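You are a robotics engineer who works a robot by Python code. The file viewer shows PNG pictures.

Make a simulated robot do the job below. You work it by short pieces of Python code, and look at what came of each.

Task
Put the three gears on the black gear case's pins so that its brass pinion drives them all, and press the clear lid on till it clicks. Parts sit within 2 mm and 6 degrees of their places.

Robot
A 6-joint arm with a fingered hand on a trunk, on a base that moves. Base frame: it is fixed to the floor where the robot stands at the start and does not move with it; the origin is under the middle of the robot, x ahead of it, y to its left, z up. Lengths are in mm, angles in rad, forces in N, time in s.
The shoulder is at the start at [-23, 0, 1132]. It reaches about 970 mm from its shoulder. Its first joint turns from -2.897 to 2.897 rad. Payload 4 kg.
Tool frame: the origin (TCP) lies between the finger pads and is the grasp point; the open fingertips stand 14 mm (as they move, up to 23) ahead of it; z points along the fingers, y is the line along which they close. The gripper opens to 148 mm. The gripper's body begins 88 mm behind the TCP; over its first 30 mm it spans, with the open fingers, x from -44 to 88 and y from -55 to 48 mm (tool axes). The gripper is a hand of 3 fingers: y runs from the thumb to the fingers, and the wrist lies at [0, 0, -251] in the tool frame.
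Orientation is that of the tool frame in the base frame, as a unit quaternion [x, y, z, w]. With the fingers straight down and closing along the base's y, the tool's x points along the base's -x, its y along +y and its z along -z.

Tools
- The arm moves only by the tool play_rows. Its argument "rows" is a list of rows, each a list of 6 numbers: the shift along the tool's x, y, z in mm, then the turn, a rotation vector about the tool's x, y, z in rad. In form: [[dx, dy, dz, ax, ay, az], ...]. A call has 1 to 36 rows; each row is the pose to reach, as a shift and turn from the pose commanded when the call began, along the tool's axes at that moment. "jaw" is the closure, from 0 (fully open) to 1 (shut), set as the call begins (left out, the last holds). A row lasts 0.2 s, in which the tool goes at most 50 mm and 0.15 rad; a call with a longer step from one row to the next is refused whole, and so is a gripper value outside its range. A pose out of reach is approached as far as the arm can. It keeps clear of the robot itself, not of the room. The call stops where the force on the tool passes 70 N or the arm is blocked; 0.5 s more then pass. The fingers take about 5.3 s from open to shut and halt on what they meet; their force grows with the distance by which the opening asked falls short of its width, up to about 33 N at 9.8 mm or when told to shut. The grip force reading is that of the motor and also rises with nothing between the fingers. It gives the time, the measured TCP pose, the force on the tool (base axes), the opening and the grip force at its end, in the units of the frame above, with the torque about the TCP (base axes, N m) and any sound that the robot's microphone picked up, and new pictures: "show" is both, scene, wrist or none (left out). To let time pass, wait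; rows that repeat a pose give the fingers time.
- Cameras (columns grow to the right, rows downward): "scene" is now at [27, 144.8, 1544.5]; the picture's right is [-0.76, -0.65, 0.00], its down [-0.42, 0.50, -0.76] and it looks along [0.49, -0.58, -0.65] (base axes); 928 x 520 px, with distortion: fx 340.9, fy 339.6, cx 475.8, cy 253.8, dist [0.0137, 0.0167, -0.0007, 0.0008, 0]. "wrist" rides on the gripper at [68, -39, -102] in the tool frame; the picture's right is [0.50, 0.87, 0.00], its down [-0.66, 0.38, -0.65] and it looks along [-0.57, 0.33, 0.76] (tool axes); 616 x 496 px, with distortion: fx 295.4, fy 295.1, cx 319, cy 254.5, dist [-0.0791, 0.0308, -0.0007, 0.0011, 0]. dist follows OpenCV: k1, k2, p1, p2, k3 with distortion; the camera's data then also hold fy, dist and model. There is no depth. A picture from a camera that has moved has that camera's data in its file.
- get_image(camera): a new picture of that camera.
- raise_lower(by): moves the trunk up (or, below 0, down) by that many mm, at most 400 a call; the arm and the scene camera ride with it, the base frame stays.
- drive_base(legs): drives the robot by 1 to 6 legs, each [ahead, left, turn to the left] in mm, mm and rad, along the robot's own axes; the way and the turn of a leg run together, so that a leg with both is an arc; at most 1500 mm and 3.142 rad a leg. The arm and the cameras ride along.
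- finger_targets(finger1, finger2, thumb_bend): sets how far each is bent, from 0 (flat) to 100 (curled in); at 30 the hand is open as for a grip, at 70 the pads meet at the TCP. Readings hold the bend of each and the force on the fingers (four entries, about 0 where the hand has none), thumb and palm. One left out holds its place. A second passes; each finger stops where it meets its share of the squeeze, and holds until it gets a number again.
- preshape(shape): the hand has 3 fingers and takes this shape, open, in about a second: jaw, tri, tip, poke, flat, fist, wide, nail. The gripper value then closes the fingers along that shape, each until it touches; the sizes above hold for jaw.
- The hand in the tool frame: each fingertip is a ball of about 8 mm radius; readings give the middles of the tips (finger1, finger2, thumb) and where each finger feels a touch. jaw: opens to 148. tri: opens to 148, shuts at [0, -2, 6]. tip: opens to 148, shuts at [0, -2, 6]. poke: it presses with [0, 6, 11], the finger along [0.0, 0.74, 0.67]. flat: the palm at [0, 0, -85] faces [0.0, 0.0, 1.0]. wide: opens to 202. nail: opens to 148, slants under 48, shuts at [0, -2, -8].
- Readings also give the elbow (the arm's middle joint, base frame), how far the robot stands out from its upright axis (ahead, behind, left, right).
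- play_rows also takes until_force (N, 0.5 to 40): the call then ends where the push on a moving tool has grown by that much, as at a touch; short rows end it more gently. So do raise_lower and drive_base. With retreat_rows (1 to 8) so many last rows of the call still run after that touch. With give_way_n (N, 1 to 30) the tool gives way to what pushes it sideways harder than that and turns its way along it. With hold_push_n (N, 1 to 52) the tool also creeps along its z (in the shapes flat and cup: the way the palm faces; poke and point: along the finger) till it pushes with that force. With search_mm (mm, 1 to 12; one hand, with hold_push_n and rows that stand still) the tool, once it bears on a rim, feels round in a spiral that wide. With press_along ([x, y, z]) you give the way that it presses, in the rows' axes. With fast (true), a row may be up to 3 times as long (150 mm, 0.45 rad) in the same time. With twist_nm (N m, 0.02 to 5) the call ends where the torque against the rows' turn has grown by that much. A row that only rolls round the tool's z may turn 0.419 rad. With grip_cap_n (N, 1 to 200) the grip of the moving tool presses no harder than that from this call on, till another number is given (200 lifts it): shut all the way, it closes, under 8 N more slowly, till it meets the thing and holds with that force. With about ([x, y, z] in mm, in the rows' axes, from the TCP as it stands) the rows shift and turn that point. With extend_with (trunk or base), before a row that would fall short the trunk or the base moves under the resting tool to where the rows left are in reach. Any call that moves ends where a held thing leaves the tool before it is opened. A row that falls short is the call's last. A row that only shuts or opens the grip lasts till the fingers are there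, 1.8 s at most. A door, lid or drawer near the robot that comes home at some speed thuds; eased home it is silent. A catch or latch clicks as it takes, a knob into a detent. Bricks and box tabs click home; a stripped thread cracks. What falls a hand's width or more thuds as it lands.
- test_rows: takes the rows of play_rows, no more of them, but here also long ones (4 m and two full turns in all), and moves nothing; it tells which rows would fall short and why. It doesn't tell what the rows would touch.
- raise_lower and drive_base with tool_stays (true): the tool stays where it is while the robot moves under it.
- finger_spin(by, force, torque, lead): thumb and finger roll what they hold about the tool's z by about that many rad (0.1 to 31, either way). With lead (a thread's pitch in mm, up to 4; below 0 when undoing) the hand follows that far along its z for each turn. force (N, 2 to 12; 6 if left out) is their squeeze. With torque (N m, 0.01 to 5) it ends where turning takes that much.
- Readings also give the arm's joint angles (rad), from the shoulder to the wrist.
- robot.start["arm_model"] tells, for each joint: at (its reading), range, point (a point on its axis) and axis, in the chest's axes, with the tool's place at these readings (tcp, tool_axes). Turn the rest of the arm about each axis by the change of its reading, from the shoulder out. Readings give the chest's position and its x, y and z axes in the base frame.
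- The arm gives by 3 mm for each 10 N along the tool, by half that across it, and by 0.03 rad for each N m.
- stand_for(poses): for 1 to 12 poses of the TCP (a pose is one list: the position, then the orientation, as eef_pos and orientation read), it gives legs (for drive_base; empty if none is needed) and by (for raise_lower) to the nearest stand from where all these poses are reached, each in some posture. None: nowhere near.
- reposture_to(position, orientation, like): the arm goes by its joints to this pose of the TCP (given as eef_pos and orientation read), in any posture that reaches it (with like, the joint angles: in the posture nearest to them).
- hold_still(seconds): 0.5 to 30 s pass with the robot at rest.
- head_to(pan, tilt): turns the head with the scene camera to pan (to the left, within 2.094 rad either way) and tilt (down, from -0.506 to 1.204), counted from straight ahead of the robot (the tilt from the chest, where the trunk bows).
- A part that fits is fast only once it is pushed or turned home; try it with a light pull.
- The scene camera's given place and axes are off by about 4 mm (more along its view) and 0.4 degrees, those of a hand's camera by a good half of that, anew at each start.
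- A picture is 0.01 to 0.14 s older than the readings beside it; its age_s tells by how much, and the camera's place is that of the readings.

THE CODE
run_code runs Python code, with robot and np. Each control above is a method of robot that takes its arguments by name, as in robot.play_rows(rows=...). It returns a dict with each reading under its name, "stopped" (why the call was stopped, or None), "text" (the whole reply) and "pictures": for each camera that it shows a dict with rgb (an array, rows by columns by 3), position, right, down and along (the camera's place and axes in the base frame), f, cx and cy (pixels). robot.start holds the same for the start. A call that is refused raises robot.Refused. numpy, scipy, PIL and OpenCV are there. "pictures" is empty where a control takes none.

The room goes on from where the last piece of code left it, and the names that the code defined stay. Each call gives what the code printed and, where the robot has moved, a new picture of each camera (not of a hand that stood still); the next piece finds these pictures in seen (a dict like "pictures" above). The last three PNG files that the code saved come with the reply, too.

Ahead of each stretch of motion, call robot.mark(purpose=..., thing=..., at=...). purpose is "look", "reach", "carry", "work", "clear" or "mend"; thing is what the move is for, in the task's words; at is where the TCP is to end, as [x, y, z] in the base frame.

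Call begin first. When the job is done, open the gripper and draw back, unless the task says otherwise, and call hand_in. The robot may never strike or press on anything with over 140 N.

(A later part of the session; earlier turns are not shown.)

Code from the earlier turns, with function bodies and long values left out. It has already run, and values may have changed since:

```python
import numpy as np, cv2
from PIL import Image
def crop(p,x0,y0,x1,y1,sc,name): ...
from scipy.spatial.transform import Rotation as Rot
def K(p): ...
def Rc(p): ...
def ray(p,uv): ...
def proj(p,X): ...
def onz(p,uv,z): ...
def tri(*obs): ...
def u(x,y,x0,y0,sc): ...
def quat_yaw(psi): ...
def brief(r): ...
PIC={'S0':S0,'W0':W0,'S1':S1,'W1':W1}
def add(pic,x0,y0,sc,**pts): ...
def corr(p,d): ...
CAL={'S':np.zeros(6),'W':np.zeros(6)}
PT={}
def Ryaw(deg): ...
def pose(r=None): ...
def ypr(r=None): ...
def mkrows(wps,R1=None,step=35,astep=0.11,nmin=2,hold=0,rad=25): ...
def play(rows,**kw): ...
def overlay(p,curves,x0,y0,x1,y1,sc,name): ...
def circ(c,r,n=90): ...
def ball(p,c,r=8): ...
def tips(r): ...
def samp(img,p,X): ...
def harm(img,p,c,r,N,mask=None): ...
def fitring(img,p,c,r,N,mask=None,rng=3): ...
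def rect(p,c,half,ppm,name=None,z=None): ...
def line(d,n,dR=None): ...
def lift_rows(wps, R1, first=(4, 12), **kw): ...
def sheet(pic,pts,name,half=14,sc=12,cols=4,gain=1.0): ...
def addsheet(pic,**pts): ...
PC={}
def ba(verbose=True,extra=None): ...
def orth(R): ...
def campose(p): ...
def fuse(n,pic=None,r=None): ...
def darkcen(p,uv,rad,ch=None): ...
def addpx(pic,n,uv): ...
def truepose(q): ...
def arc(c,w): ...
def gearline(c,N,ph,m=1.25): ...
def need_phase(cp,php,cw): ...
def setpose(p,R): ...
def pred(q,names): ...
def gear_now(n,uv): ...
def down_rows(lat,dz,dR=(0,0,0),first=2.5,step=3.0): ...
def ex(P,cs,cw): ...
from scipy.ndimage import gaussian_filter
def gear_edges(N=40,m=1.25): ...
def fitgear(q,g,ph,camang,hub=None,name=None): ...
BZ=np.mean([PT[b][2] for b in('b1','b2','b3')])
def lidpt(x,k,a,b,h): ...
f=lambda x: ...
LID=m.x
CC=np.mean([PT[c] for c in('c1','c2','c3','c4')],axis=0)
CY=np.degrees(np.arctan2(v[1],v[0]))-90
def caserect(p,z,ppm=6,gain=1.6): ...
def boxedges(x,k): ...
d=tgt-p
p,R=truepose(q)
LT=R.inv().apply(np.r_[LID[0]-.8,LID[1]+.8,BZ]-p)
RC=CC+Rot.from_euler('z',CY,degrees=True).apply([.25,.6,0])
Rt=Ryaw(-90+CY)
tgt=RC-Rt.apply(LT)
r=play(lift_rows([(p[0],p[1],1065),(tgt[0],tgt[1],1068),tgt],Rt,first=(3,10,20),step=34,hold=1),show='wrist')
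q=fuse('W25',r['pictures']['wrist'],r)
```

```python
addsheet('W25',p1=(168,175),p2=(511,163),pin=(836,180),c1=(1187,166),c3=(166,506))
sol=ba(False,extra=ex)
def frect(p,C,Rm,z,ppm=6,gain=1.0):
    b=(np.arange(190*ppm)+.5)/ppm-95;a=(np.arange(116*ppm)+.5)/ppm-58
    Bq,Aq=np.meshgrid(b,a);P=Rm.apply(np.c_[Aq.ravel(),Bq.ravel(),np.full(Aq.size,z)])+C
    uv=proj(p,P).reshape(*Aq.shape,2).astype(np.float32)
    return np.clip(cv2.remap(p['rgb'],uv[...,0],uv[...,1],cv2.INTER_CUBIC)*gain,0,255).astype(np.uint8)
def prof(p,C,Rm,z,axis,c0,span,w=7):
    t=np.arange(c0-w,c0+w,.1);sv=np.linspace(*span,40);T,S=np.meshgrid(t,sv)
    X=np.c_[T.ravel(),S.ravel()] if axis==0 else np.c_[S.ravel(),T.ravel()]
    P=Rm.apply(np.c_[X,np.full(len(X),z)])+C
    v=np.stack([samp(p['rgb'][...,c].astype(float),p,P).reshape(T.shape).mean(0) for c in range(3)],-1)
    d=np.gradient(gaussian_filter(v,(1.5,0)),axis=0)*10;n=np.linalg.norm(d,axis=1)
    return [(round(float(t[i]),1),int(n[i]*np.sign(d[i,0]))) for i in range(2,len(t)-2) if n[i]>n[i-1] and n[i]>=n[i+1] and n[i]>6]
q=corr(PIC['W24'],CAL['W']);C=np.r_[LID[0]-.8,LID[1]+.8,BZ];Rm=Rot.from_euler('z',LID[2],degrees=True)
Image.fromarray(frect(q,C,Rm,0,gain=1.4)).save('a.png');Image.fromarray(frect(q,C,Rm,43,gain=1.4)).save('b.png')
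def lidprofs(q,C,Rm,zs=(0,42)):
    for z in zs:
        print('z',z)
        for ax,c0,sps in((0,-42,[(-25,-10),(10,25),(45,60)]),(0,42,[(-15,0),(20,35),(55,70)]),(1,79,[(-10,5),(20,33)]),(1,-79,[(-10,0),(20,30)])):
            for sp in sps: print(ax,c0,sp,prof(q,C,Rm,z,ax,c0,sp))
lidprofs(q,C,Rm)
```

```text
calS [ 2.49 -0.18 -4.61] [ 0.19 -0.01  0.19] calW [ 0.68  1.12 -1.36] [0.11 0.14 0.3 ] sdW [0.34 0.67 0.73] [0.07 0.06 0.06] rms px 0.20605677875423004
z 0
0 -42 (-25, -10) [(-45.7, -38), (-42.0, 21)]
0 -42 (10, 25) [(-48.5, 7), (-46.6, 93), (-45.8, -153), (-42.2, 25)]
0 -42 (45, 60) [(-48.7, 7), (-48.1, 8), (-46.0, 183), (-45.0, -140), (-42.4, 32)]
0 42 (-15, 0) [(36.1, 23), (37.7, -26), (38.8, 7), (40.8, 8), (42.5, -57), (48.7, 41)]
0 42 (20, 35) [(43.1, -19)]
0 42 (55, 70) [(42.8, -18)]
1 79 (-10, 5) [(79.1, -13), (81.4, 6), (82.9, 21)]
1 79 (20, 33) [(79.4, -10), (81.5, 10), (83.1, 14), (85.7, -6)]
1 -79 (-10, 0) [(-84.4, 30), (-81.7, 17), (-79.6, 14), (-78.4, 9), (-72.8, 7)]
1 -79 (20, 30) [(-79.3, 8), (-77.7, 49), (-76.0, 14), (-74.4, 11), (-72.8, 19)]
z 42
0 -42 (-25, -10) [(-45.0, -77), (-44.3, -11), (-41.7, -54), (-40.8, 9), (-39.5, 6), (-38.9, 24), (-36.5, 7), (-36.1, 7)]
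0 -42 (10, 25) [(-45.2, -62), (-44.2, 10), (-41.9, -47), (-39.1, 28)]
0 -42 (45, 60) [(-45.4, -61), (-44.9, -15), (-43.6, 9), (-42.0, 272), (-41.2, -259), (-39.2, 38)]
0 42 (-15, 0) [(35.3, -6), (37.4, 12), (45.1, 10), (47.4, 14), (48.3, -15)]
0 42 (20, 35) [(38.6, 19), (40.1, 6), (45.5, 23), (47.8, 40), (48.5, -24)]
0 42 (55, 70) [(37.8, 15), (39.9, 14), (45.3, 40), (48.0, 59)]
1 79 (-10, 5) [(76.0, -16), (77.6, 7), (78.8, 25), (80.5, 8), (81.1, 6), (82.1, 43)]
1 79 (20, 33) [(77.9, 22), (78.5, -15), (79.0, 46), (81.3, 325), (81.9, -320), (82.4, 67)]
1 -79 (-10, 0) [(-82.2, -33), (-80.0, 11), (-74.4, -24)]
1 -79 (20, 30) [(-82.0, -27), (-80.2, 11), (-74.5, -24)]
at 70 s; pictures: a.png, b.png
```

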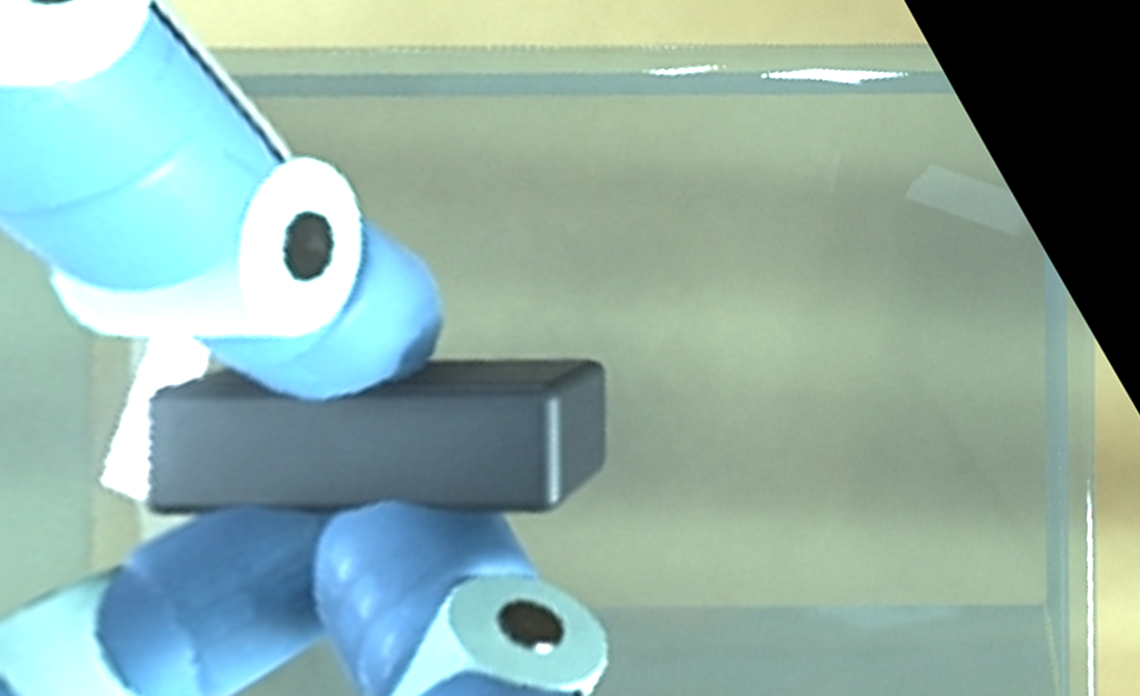

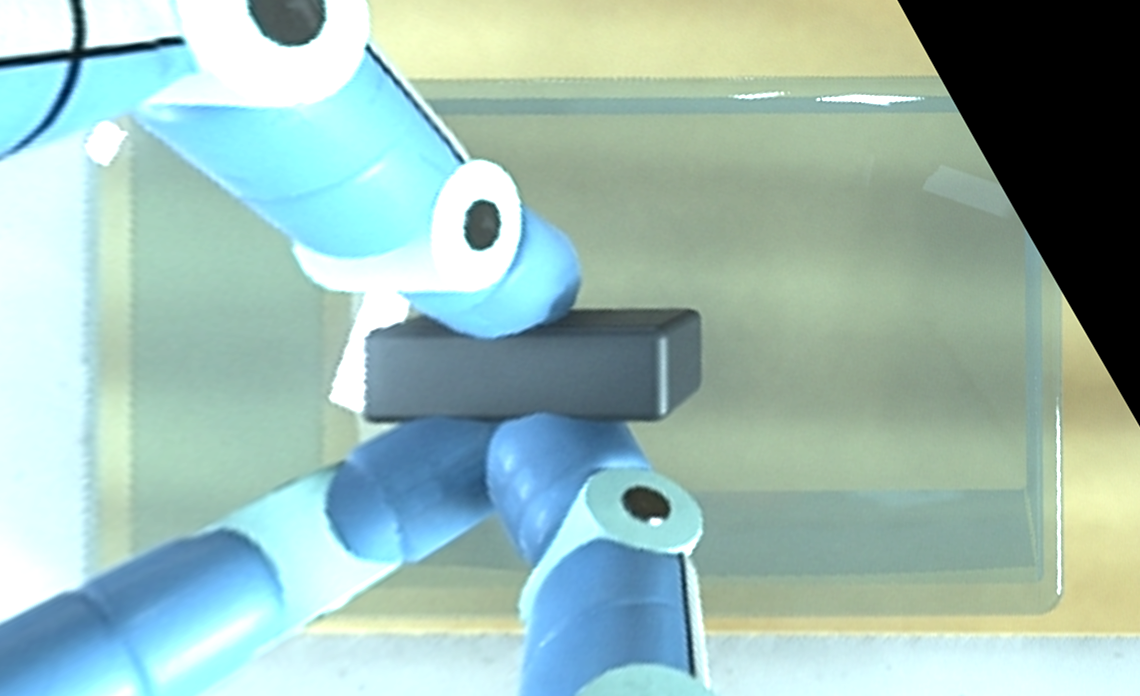

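```python
C24=C+Rm.apply([.2,.3,0]);Rm24=Rot.from_euler('z',LID[2]+.33,degrees=True)
LC=Rc(q).T@(C24-q['position']);LR=Rc(q).T@Rm24.as_matrix()
def lidnow(q): return q['position']+Rc(q)@LC,Rot.from_matrix(Rc(q)@LR)
q=PC['W25'];C,Rm=lidnow(q);print(C,Rm.as_euler('zxy',degrees=True));lidprofs(q,C,Rm)
CC=np.mean([PT[c] for c in('c1','c2','c3','c4')],axis=0);v=PT['c1']+PT['c2']-PT['c3']-PT['c4'];CY=np.degrees(np.arctan2(v[1],v[0]))-90;RY=Rot.from_euler('z',CY,degrees=True);print('case',CC,CY,RY.inv().apply(C-CC))
for n in('pin','p1','p2','p3'):print(n,RY.inv().apply(PT[n]-CC))
Image.fromarray(frect(q,CC,RY,6,gain=1.6)).save('a.png');Image.fromarray(frect(q,CC,RY,0,gain=1.2)).save('b.png')
```

```text
[ 424.65 -558.17  989.53] [-15.18  -0.15  -0.06]
z 0
0 -42 (-25, -10) [(-48.6, 20), (-46.0, 23), (-42.1, -36), (-39.9, 8), (-38.7, -10)]
0 -42 (10, 25) [(-48.8, -22), (-47.9, 11), (-46.0, 30), (-42.2, -38), (-40.9, -7), (-39.2, 23), (-37.9, -26)]
0 -42 (45, 60) [(-48.8, 12), (-48.2, -30), (-47.4, 15), (-46.1, 30), (-44.4, 200), (-43.2, 14), (-42.5, 7), (-40.4, 34), (-39.4, 13), (-38.7, 14), (-37.2, -234)]
0 42 (-15, 0) [(35.5, 20), (37.8, 15), (40.6, 10), (42.2, -68), (48.6, 53)]
0 42 (20, 35) [(43.0, -36)]
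0 42 (55, 70) [(42.8, -48)]
1 79 (-10, 5) [(72.9, 25), (73.6, -17), (74.8, -26), (78.6, 54), (82.7, -35), (85.7, 139)]
1 79 (20, 33) [(78.8, 34), (81.4, 13), (82.6, 51), (84.3, 9), (85.7, 105)]
1 -79 (-10, 0) [(-84.9, 25), (-81.7, 13), (-80.1, 22)]
1 -79 (20, 30) [(-80.4, 31), (-72.3, -7)]
z 42
0 -42 (-25, -10) [(-46.7, -7), (-44.9, -135), (-44.0, 19), (-42.9, 7), (-41.8, 19), (-41.1, 16), (-39.0, -29), (-36.8, 6), (-36.2, 7)]
0 -42 (10, 25) [(-48.6, -19), (-47.8, -21), (-46.9, -17), (-46.4, -17), (-45.1, -27), (-44.3, -36), (-43.6, 14), (-41.9, 35), (-39.1, -49), (-37.1, 11), (-36.1, -27)]
0 -42 (45, 60) [(-48.2, -16), (-46.9, -17), (-46.2, -18), (-45.6, 7), (-45.2, -41), (-44.6, 9), (-44.1, 11), (-43.6, -28), (-43.0, 17), (-42.0, 37), (-40.7, 150), (-39.9, 11), (-39.1, -17), (-37.8, 29), (-36.6, 25), (-35.4, -221)]
0 42 (-15, 0) [(35.7, 10), (39.7, -7), (44.2, -58), (45.8, 15)]
0 42 (20, 35) [(38.8, -11), (39.9, 69), (45.4, 65)]
0 42 (55, 70) [(37.9, -7), (39.7, 76), (45.2, 77)]
1 79 (-10, 5) [(72.5, -28), (75.5, 57), (77.4, 10), (78.5, -46), (79.8, 9), (80.9, 366), (81.4, -325), (85.6, 6)]
1 79 (20, 33) [(75.6, -24), (77.9, -6), (78.5, 86), (80.9, 10), (81.4, -30), (82.0, 108)]
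1 -79 (-10, 0) [(-83.6, -20), (-82.7, 16), (-81.7, -51), (-75.2, -38)]
1 -79 (20, 30) [(-83.7, -17), (-81.8, -38), (-75.4, -36)]
case [ 422.26 -557.32  943.63] -16.202879771761047 [ 2.54 -0.15 45.9 ]
pin [ 5.74 59.62 11.02]
p1 [-6.37 26.92 29.89]
p2 [ 5.61 -5.87 29.93]
p3 [ -6.46 -38.48  29.9 ]
at 70 s; pictures: a.png, b.png
```

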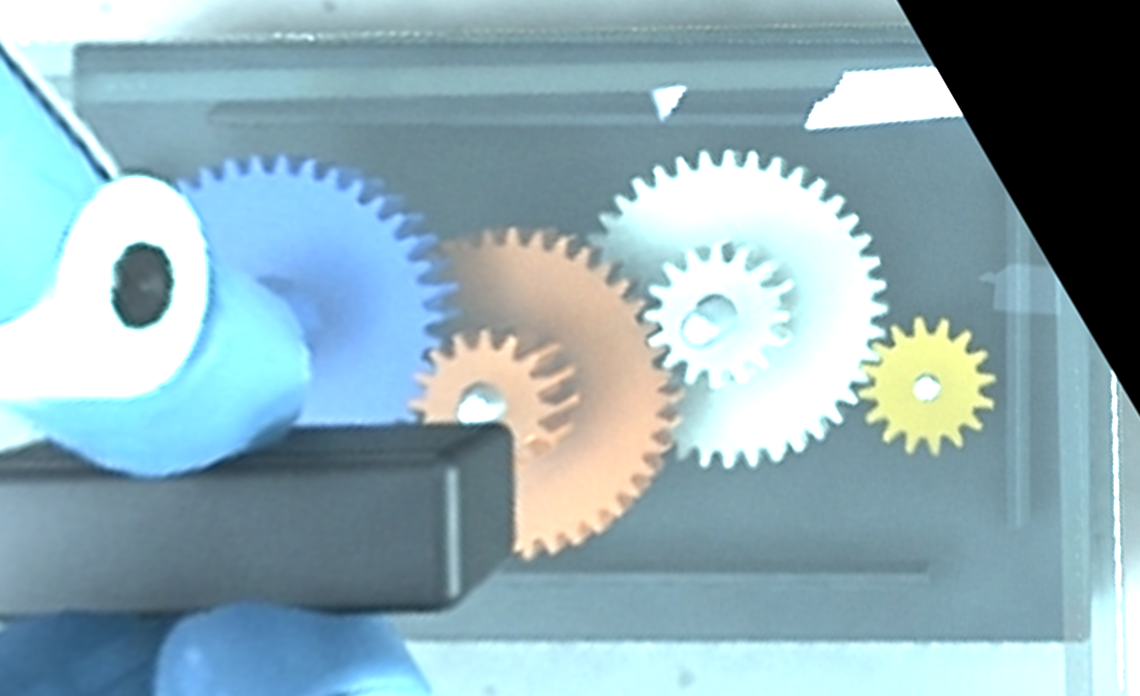

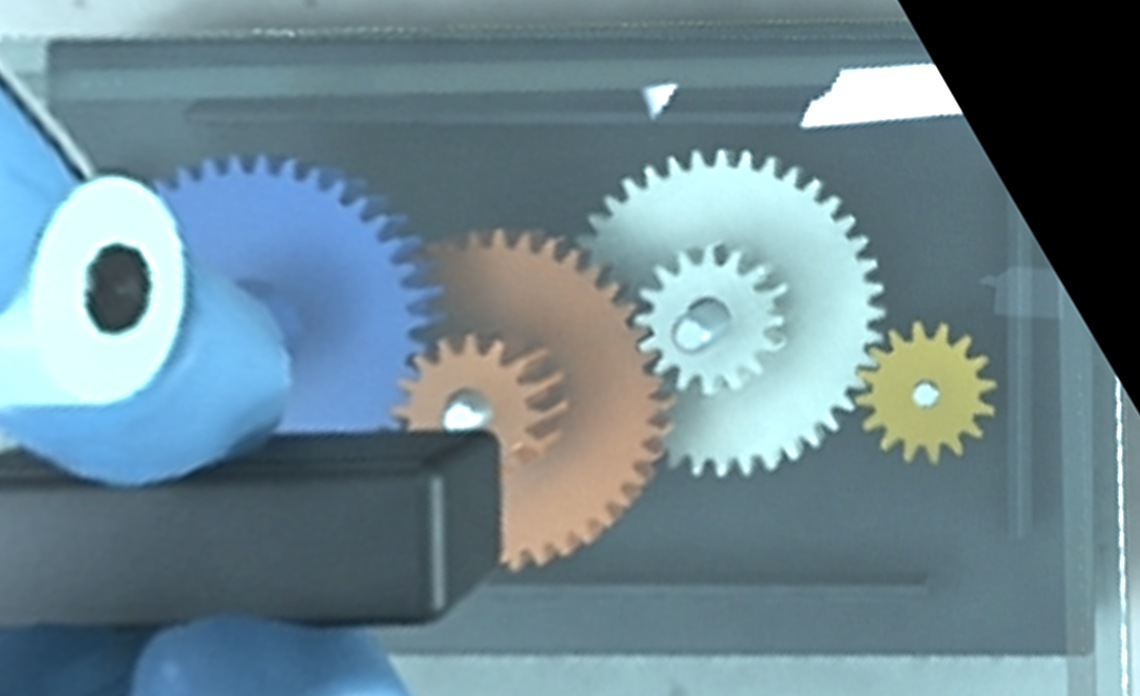

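```python
LR=LR@Rot.from_euler('z',.15,degrees=True).as_matrix()
def lid_target(q,h):
    C,Rm=lidnow(q);p,R=truepose(q);dR=RY*Rm.inv()
    return CC+RY.apply([0,.2,h])+dR.apply(p-C),dR*R
tgt,Rt=lid_target(q,10);setpose(*truepose(q));print(tgt)
robot.mark(purpose='carry',thing='clear lid',at=[float(tgt[0]),float(tgt[1]),1004])
r=play(mkrows([tgt+[0,0,27],tgt],Rt,step=10,hold=1),until_force=4,show='wrist')
q=fuse('W26',r['pictures']['wrist'],r)
sheet('W26',pred(q,['p1','pin','c1','c3']),'a.png',gain=1.3)
C,Rm=lidnow(q);print(RY.inv().apply(C-CC),(RY.inv()*Rm).as_euler('zxy',degrees=True))
Image.fromarray(frect(q,CC,RY,7,gain=1.4)).save('b.png')
```

```text
[ 428.86 -561.03 1013.52]
time: 71.8
eef_pos: [428.5, -561.2, 1014.0]
ft_force: [0.4, 0.3, -1.4]
moment: [0.01, 0.01, 0.0]
finger_gap: 17.2
grasp_force: 28.3
bend: [71.0, 71.0, 63.0]
finger forces: [0.0, 0.0, 0.1, 0.0, 25.1, 0.0]
fingertips: [[5.8, 5.1, 3.4], [-3.4, 4.0, 3.7], [-0.2, -18.9, 5.1]]
touch: [-, -, [-0.1, -15.2, 4.8]]
joint angles: [0.812, 0.284, 0.0, 1.925, 0.119, 0.846, -0.593]
joints allow a turn about the tool's z of: [3.491, -2.269]
robot x, y, heading: [129.1, -238.1, 0.001]
chest position: [75.6, -240.2, 1135.7]
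yaw,tilt [-106.67   -0.16    0.02]
[-0.01  0.78 10.57] [ 0.21 -0.15 -0.07]
at 72 s; pictures: scene, wrist, a.png, b.png
```

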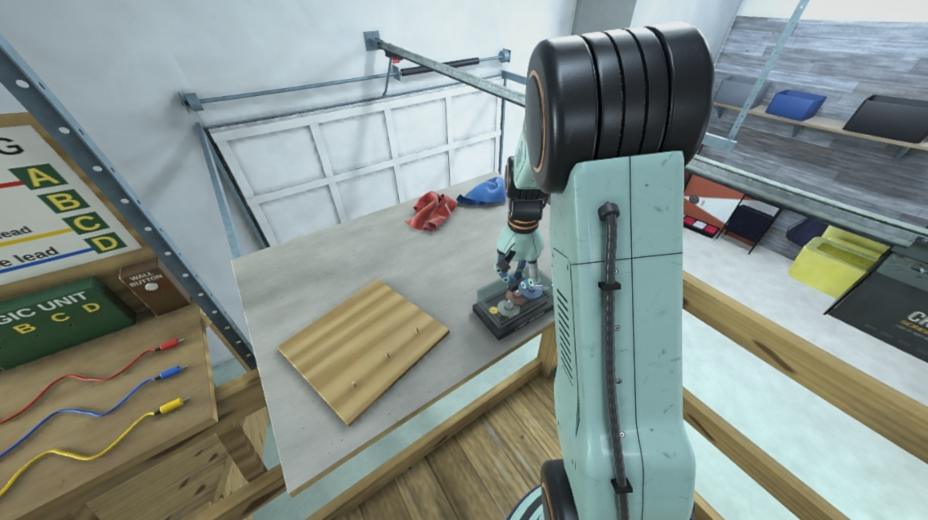

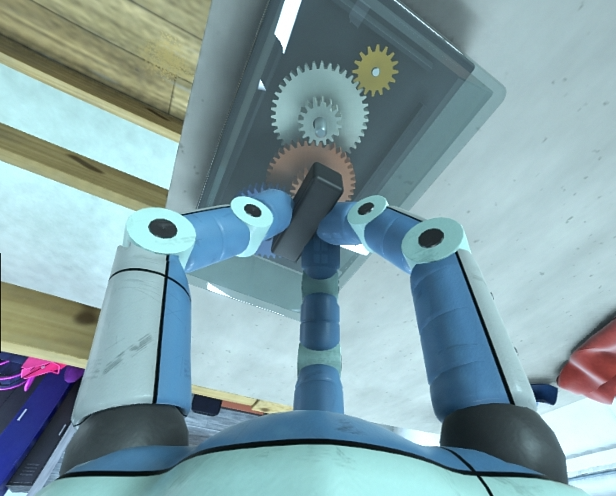

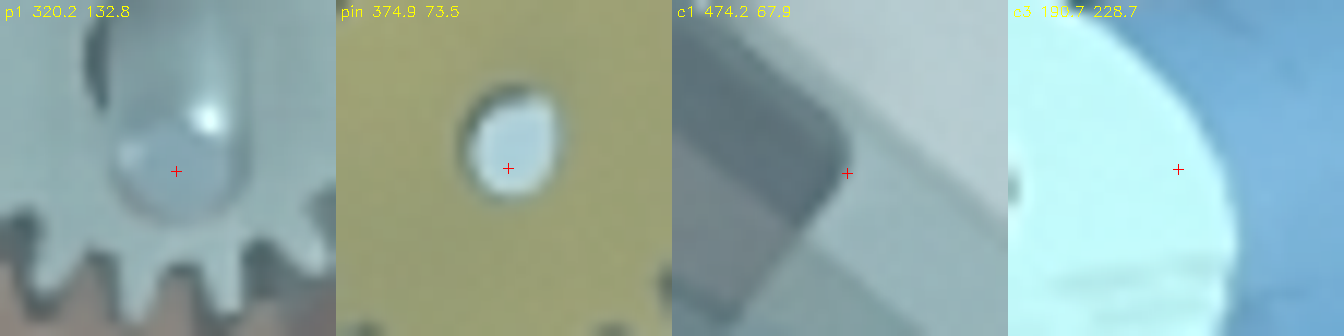

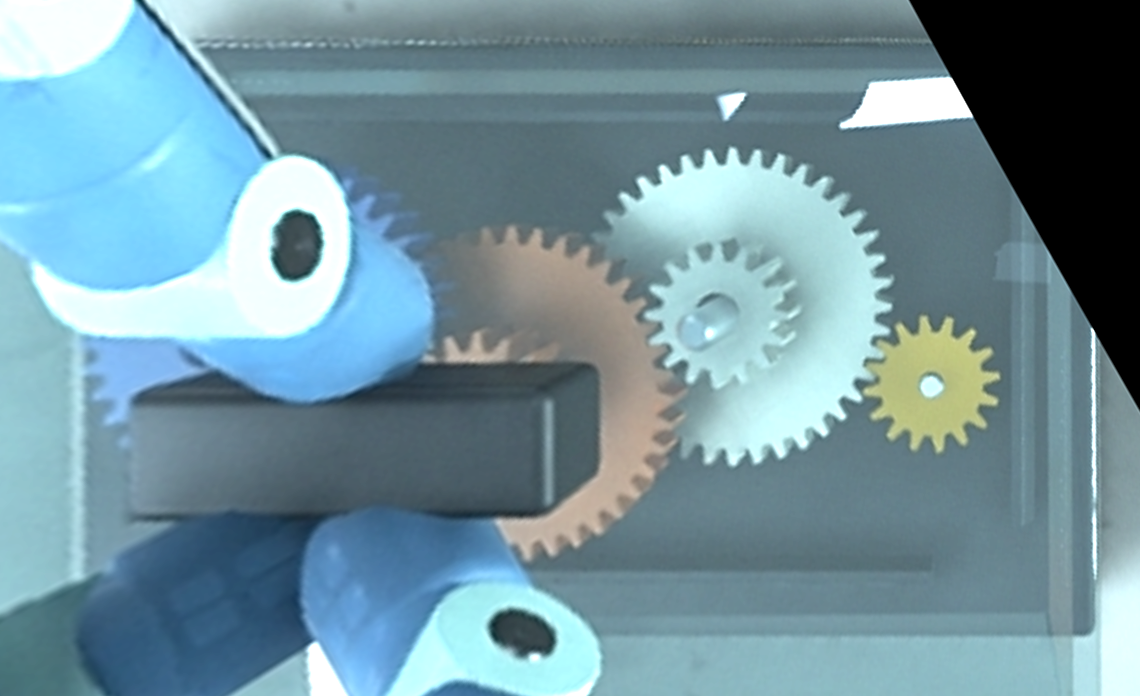

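```python
addsheet('W26',p1=(179,156),pin=(513,152),c1=(862,146))
sol=ba(False,extra=ex);q=PC['W26']
CC=np.mean([PT[c] for c in('c1','c2','c3','c4')],axis=0)
C,Rm=lidnow(q);print(RY.inv().apply(C-CC),(RY.inv()*Rm).as_euler('zxy',degrees=True))
d=CC+RY.apply([0,.2,0])-C
r=play(down_rows(0.7*d[:2],-d[2]+2,first=3,step=1.5),until_force=5,show='wrist')
q=fuse('W27',r['pictures']['wrist'],r)
C,Rm=lidnow(q);print(RY.inv().apply(C-CC),(RY.inv()*Rm).as_euler('zxy',degrees=True))
Image.fromarray(frect(q,CC,RY,3,gain=1.4)).save('b.png')
sheet('W27',pred(q,['p1','pin','c1','c3']),'a.png',gain=1.3)
```

```text
calS [ 2.42 -0.26 -4.54] [ 0.18 -0.01  0.19] calW [ 0.77  1.19 -1.23] [0.11 0.14 0.31] sdW [0.31 0.66 0.72] [0.07 0.06 0.06] rms px 0.20534109342755405
[ 0.24  0.03 10.34] [ 0.18 -0.17 -0.08]
time: 74.3
eef_pos: [428.8, -563.4, 1004.8]
ft_force: [-0.1, -1.0, 0.4]
moment: [0.06, 0.02, 0.01]
finger_gap: 17.2
grasp_force: 27.7
bend: [71.0, 71.0, 63.0]
finger forces: [0.0, 0.0, 0.0, 0.1, 25.7, 0.0]
fingertips: [[5.8, 5.1, 3.4], [-4.3, 5.0, 4.6], [-0.2, -18.6, 4.2]]
touch: [-, -, [0.2, -14.6, 4.4]]
joint angles: [0.812, 0.304, 0.0, 1.932, 0.12, 0.822, -0.599]
joints allow a turn about the tool's z of: [3.491, -2.269]
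robot x, y, heading: [129.1, -238.1, 0.001]
chest position: [75.5, -240.1, 1135.7]
stopped in row 9: the force on the tool changed by as much as was asked; the commanded pose now lies on the row's line, as far along as the tool got
yaw,tilt [-106.67   -0.07    0.09]
[ 0.44 -0.95  0.1 ] [ 0.2  -0.11 -0.04]
at 74 s; pictures: scene, wrist, b.png, a.png
```

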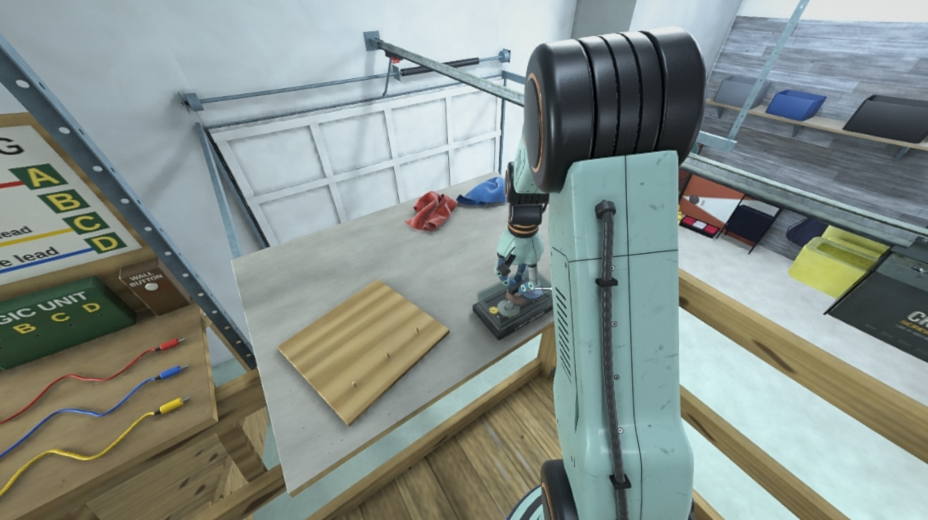

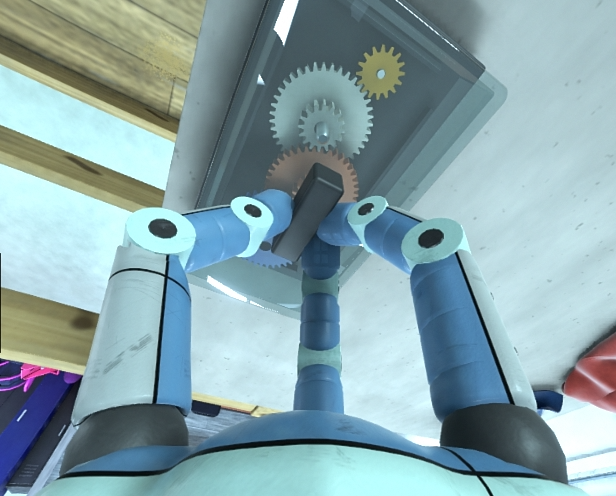

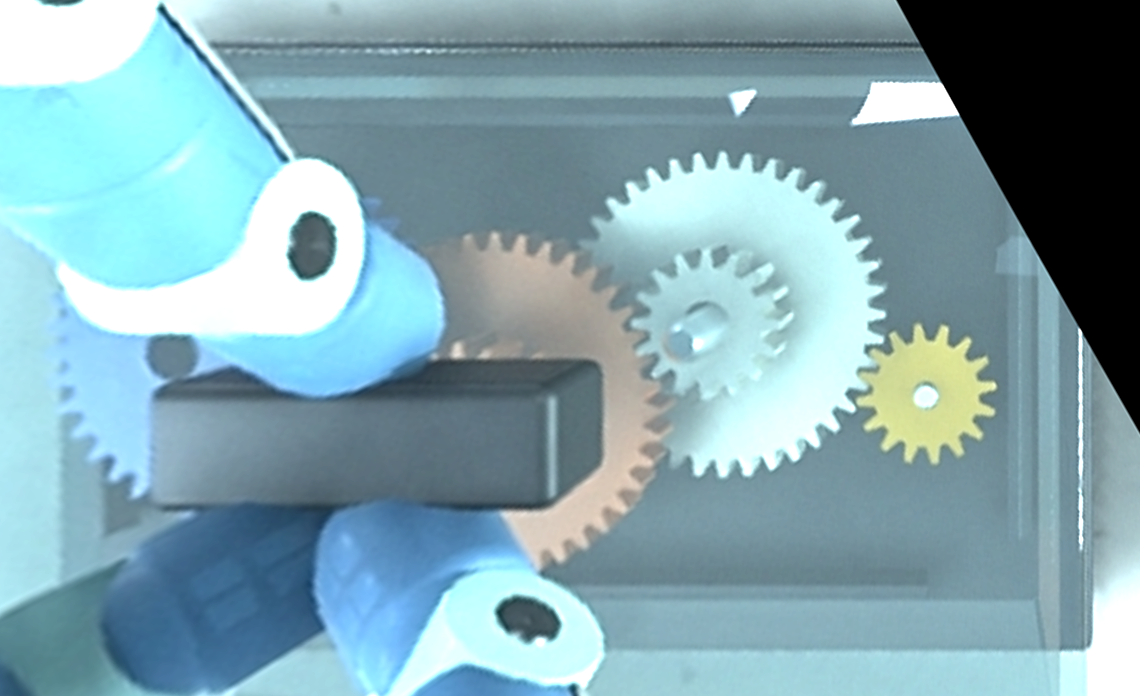

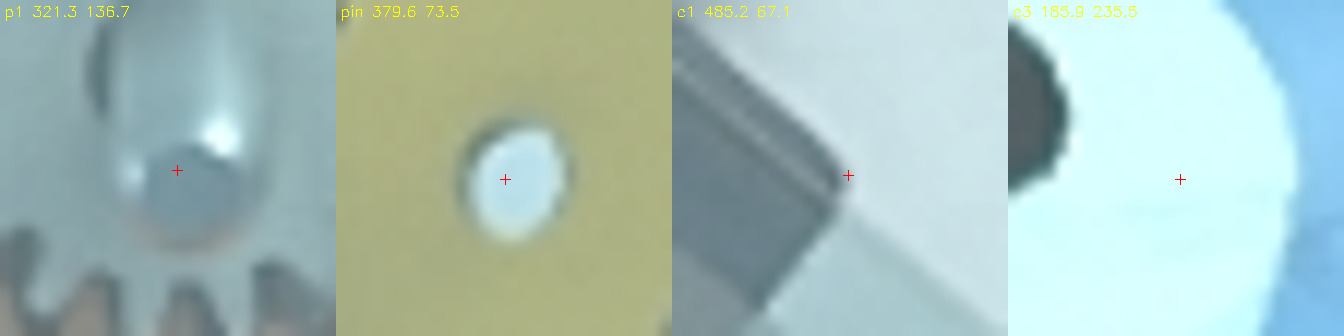

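```python
robot.mark(purpose='work',thing='clear lid',at=[428.8,-562.5,1002])
r=play([[0]*6]*8,hold_push_n=25,show='wrist')
q=fuse('W28',r['pictures']['wrist'],r)
C,Rm=lidnow(q);print(RY.inv().apply(C-CC),(RY.inv()*Rm).as_euler('zxy',degrees=True))
Image.fromarray(frect(q,CC,RY,0,gain=1.4)).save('b.png')
print([k for k in r])
```

```text
time: 76.2
eef_pos: [427.4, -562.2, 1001.8]
ft_force: [-1.5, -3.0, 24.3]
mean force: [-1.19, -3.49, 19.2]
moment: [0.07, 0.11, 0.02]
finger_gap: 17.7
grasp_force: 28.2
bend: [71.0, 71.0, 62.0]
finger forces: [0.1, 0.0, 0.0, 0.0, 31.7, 0.0]
fingertips: [[5.8, 5.1, 3.4], [-4.3, 5.0, 4.6], [-0.2, -18.6, 4.2]]
touch: [-, -, [-0.2, -14.6, 3.9]]
joint angles: [0.81, 0.309, 0.0, 1.934, 0.119, 0.812, -0.595]
joints allow a turn about the tool's z of: [3.491, -2.269]
robot x, y, heading: [129.1, -238.1, 0.001]
chest position: [74.5, -238.9, 1134.9]
heard: snap
yaw,tilt [-106.83   -0.41   -0.02]
[ 0.19 -1.95 -2.03] [ 0.15 -0.34 -0.23]
['stopped', 'text', 'time', 'eef_pos', 'orientation', 'ft_force', 'mean force', 'moment', 'finger_gap', 'grasp_force', 'shape', 'bend', 'finger forces', 'fingertips', 'touch', 'joint angles', 'elbow', "joints allow a turn about the tool's z of", 'trunk travel left (down, up)', 'robot x, y, heading', 'stands out', 'chest position', 'chest axes', 'head pan, tilt', 'heard', 'pictures']
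at 76 s; pictures: scene, wrist, b.png
```

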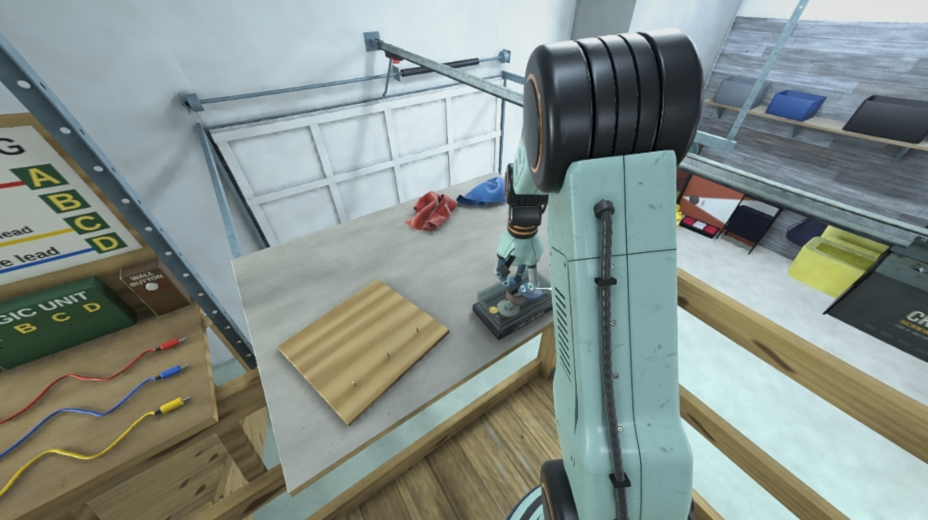

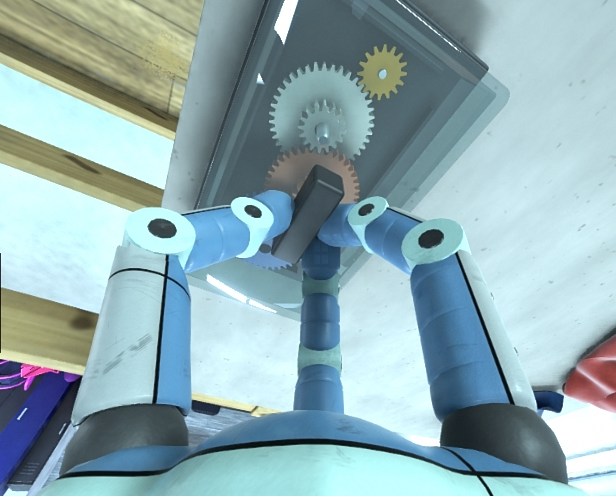

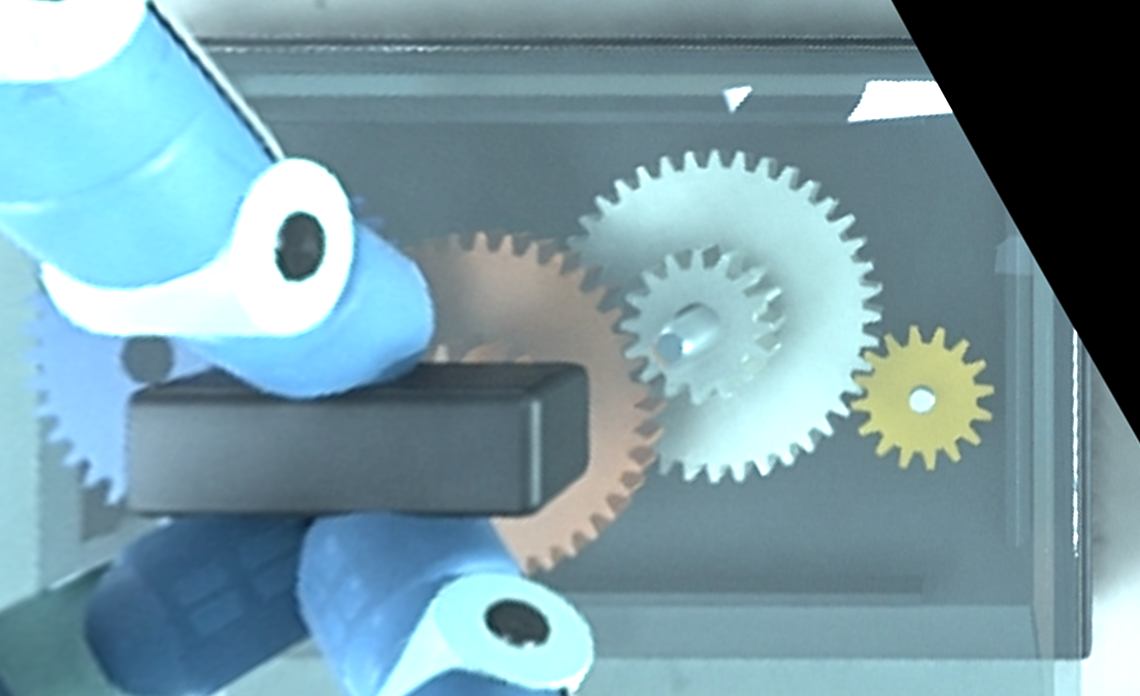

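```python
robot.mark(purpose='work',thing='clear lid',at=[428.5,-562.3,1004])
r=play([[0,0,-z,0,0,0] for z in(2,4.5,7,8.5)]);
fz=r['ft_force'][2];dz=float(np.clip((fz+5.5)*0.34,0.5,4));print('dz',dz)
r=play([[0,0,-dz*k,0,0,0] for k in(.5,1,1,1)],show='wrist')
q=fuse('W29',r['pictures']['wrist'],r)
print(truepose(q)[0])
Image.fromarray(frect(q,CC,RY,0,gain=1.4)).save('b.png')
```

```text
time: 77.3
eef_pos: [427.1, -563.2, 1003.0]
ft_force: [-0.8, -3.8, 2.6]
moment: [-0.01, 0.03, 0.03]
finger_gap: 17.7
grasp_force: 28.2
bend: [71.0, 71.0, 63.0]
finger forces: [0.0, 0.1, 0.1, 0.1, 27.7, 0.0]
fingertips: [[5.8, 5.1, 3.4], [-4.3, 5.0, 4.6], [-0.2, -18.6, 4.2]]
touch: [-, -, [-0.1, -14.3, 4.3]]
joint angles: [0.81, 0.304, 0.0, 1.936, 0.119, 0.815, -0.597]
joints allow a turn about the tool's z of: [3.491, -2.269]
robot x, y, heading: [129.1, -238.1, 0.001]
chest position: [76.1, -238.7, 1135.9]
yaw,tilt [-106.67   -0.32    0.05]
dz 2.754
time: 78.2
eef_pos: [427.2, -563.2, 1003.3]
ft_force: [-0.2, -3.7, -2.2]
mean force: [-1.09, -3.97, -2.34]
moment: [-0.02, 0.03, 0.03]
finger_gap: 17.6
grasp_force: 28.1
bend: [71.0, 71.0, 63.0]
finger forces: [0.1, 0.1, 0.0, 0.1, 26.5, 0.0]
fingertips: [[5.8, 5.1, 3.4], [-4.3, 5.0, 4.6], [-0.2, -18.6, 4.2]]
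touch: [-, -, [-0.1, -13.2, 3.9]]
joint angles: [0.812, 0.304, 0.0, 1.937, 0.12, 0.815, -0.599]
joints allow a turn about the tool's z of: [3.491, -2.269]
robot x, y, heading: [129.1, -238.1, 0.001]
chest position: [76.4, -239.0, 1136.0]
yaw,tilt [-106.67   -0.16    0.02]
[ 427.92 -562.43 1002.79]
at 78 s; pictures: scene, wrist, b.png
```

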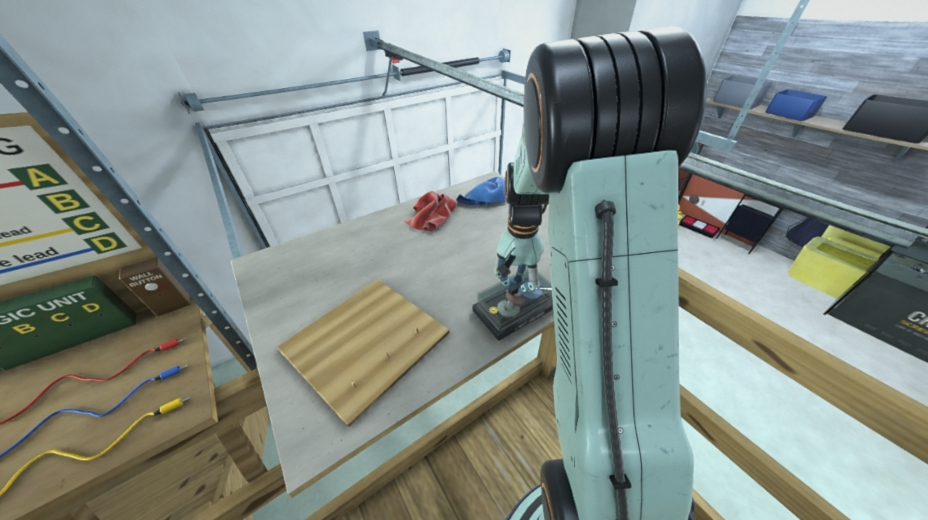

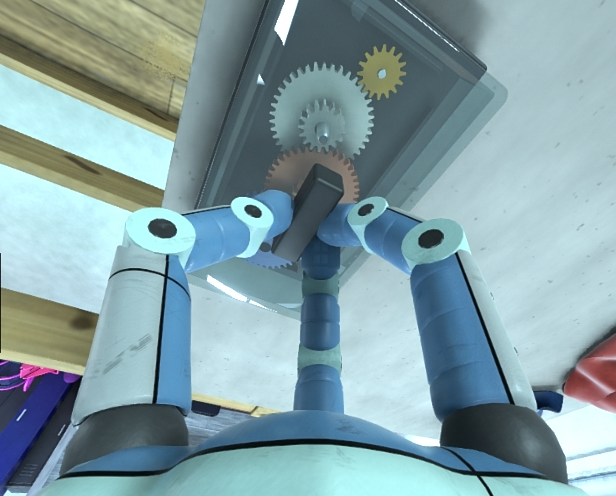

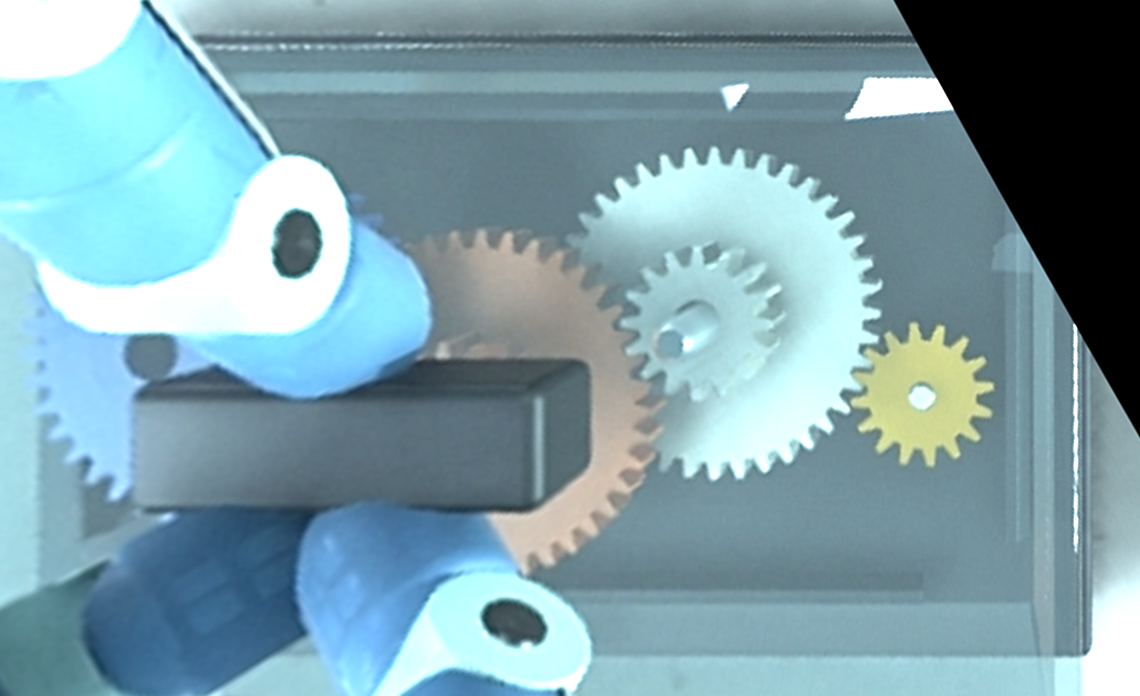

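```python
rows=line([0,0.4,2.2],2);r=play(rows+[rows[-1]]*2,show='wrist')
q=fuse('W30',r['pictures']['wrist'],r)
print(truepose(q)[0])
```

```text
time: 79.1
eef_pos: [427.8, -562.3, 1002.9]
ft_force: [-0.7, -3.8, -7.9]
mean force: [-0.98, -4.24, -7.39]
moment: [-0.08, -0.04, 0.02]
finger_gap: 17.1
grasp_force: 27.6
bend: [71.0, 71.0, 63.0]
finger forces: [0.1, 0.1, 0.0, 0.0, 25.0, 0.1]
fingertips: [[5.8, 5.1, 3.4], [-4.3, 5.0, 4.6], [-0.2, -18.6, 4.2]]
touch: [-, -, [-0.3, -14.4, 3.4]]
joint angles: [0.812, 0.302, 0.0, 1.937, 0.12, 0.817, -0.599]
joints allow a turn about the tool's z of: [3.491, -2.269]
robot x, y, heading: [129.1, -238.1, 0.001]
chest position: [76.6, -239.2, 1136.0]
yaw,tilt [-106.67   -0.16    0.02]
[ 428.26 -561.94 1002.8 ]
at 79 s; pictures: scene, wrist
```

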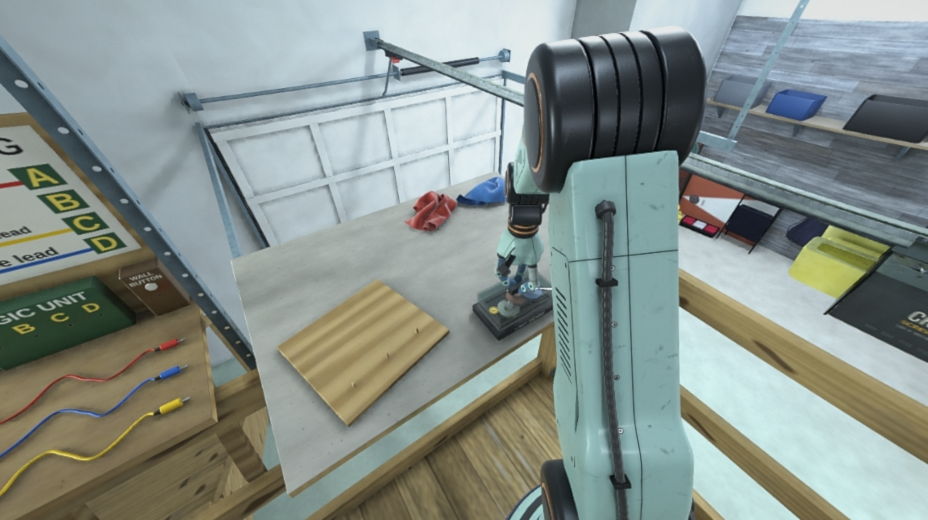

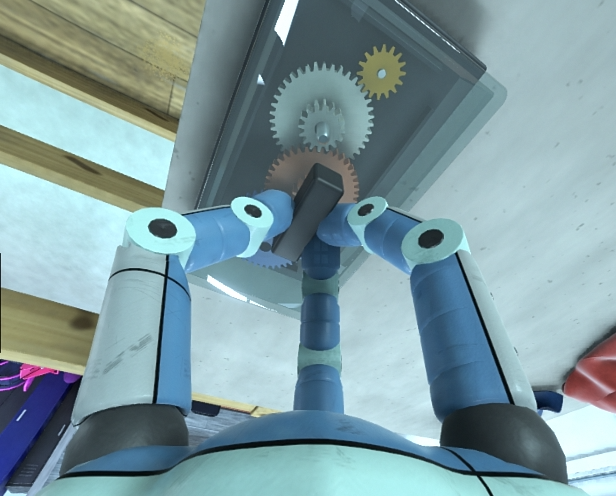

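```python
tgt=np.array([428,-600,1120.])
robot.mark(purpose='clear',thing='clear lid',at=[float(v) for v in tgt])
r=play([[0]*6],jaw=0.72)
p,_=pose()
r=play(lift_rows([(p[0],p[1],1060),tgt],None,first=(6,18),step=25,hold=1),jaw=0.0,show='wrist')
q=fuse('W31',r['pictures']['wrist'],r)
sheet('W31',pred(q,['p1','p2','pin','c1','c2','c3','c4']),'a.png',gain=1.3)
crop(q,190,0,450,210,5,'b.png')
```

```text
time: 81.2
eef_pos: [427.5, -562.3, 1003.1]
ft_force: [0.2, -0.1, 0.3]
mean force: [0.27, -0.49, -0.29]
moment: [-0.01, -0.02, -0.01]
finger_gap: 41.3
grasp_force: 0.0
bend: [62.0, 62.0, 59.0]
finger forces: [0.1, 0.1, 0.0, 0.0, 0.1, 0.0]
fingertips: [[20.3, 11.9, 4.0], [-21.3, 11.8, 3.6], [-0.7, -25.1, 3.9]]
joint angles: [0.813, 0.304, 0.0, 1.934, 0.122, 0.819, -0.6]
joints allow a turn about the tool's z of: [3.491, -2.269]
robot x, y, heading: [129.1, -238.1, 0.001]
chest position: [76.4, -238.4, 1136.0]
yaw,tilt [-106.67   -0.16    0.02]
time: 83.3
eef_pos: [427.4, -598.3, 1122.4]
ft_force: [-0.4, 0.1, -0.7]
moment: [0.0, -0.01, -0.02]
finger_gap: 147.7
grasp_force: 0.0
bend: [30.0, 30.0, 30.0]
finger forces: [0.0, 0.0, 0.0, 0.0, 0.1, 0.0]
fingertips: [[71.1, 41.1, 6.5], [-71.2, 40.8, 6.0], [0.0, -81.7, 6.7]]
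joint angles: [0.89, 0.227, 0.0, 1.672, 0.105, 1.162, -0.635]
joints allow a turn about the tool's z of: [3.491, -2.269]
robot x, y, heading: [129.1, -238.1, 0.001]
chest position: [76.4, -238.5, 1136.0]
yaw,tilt [-106.83   -0.16    0.02]
at 83 s; pictures: scene, wrist, a.png, b.png
```

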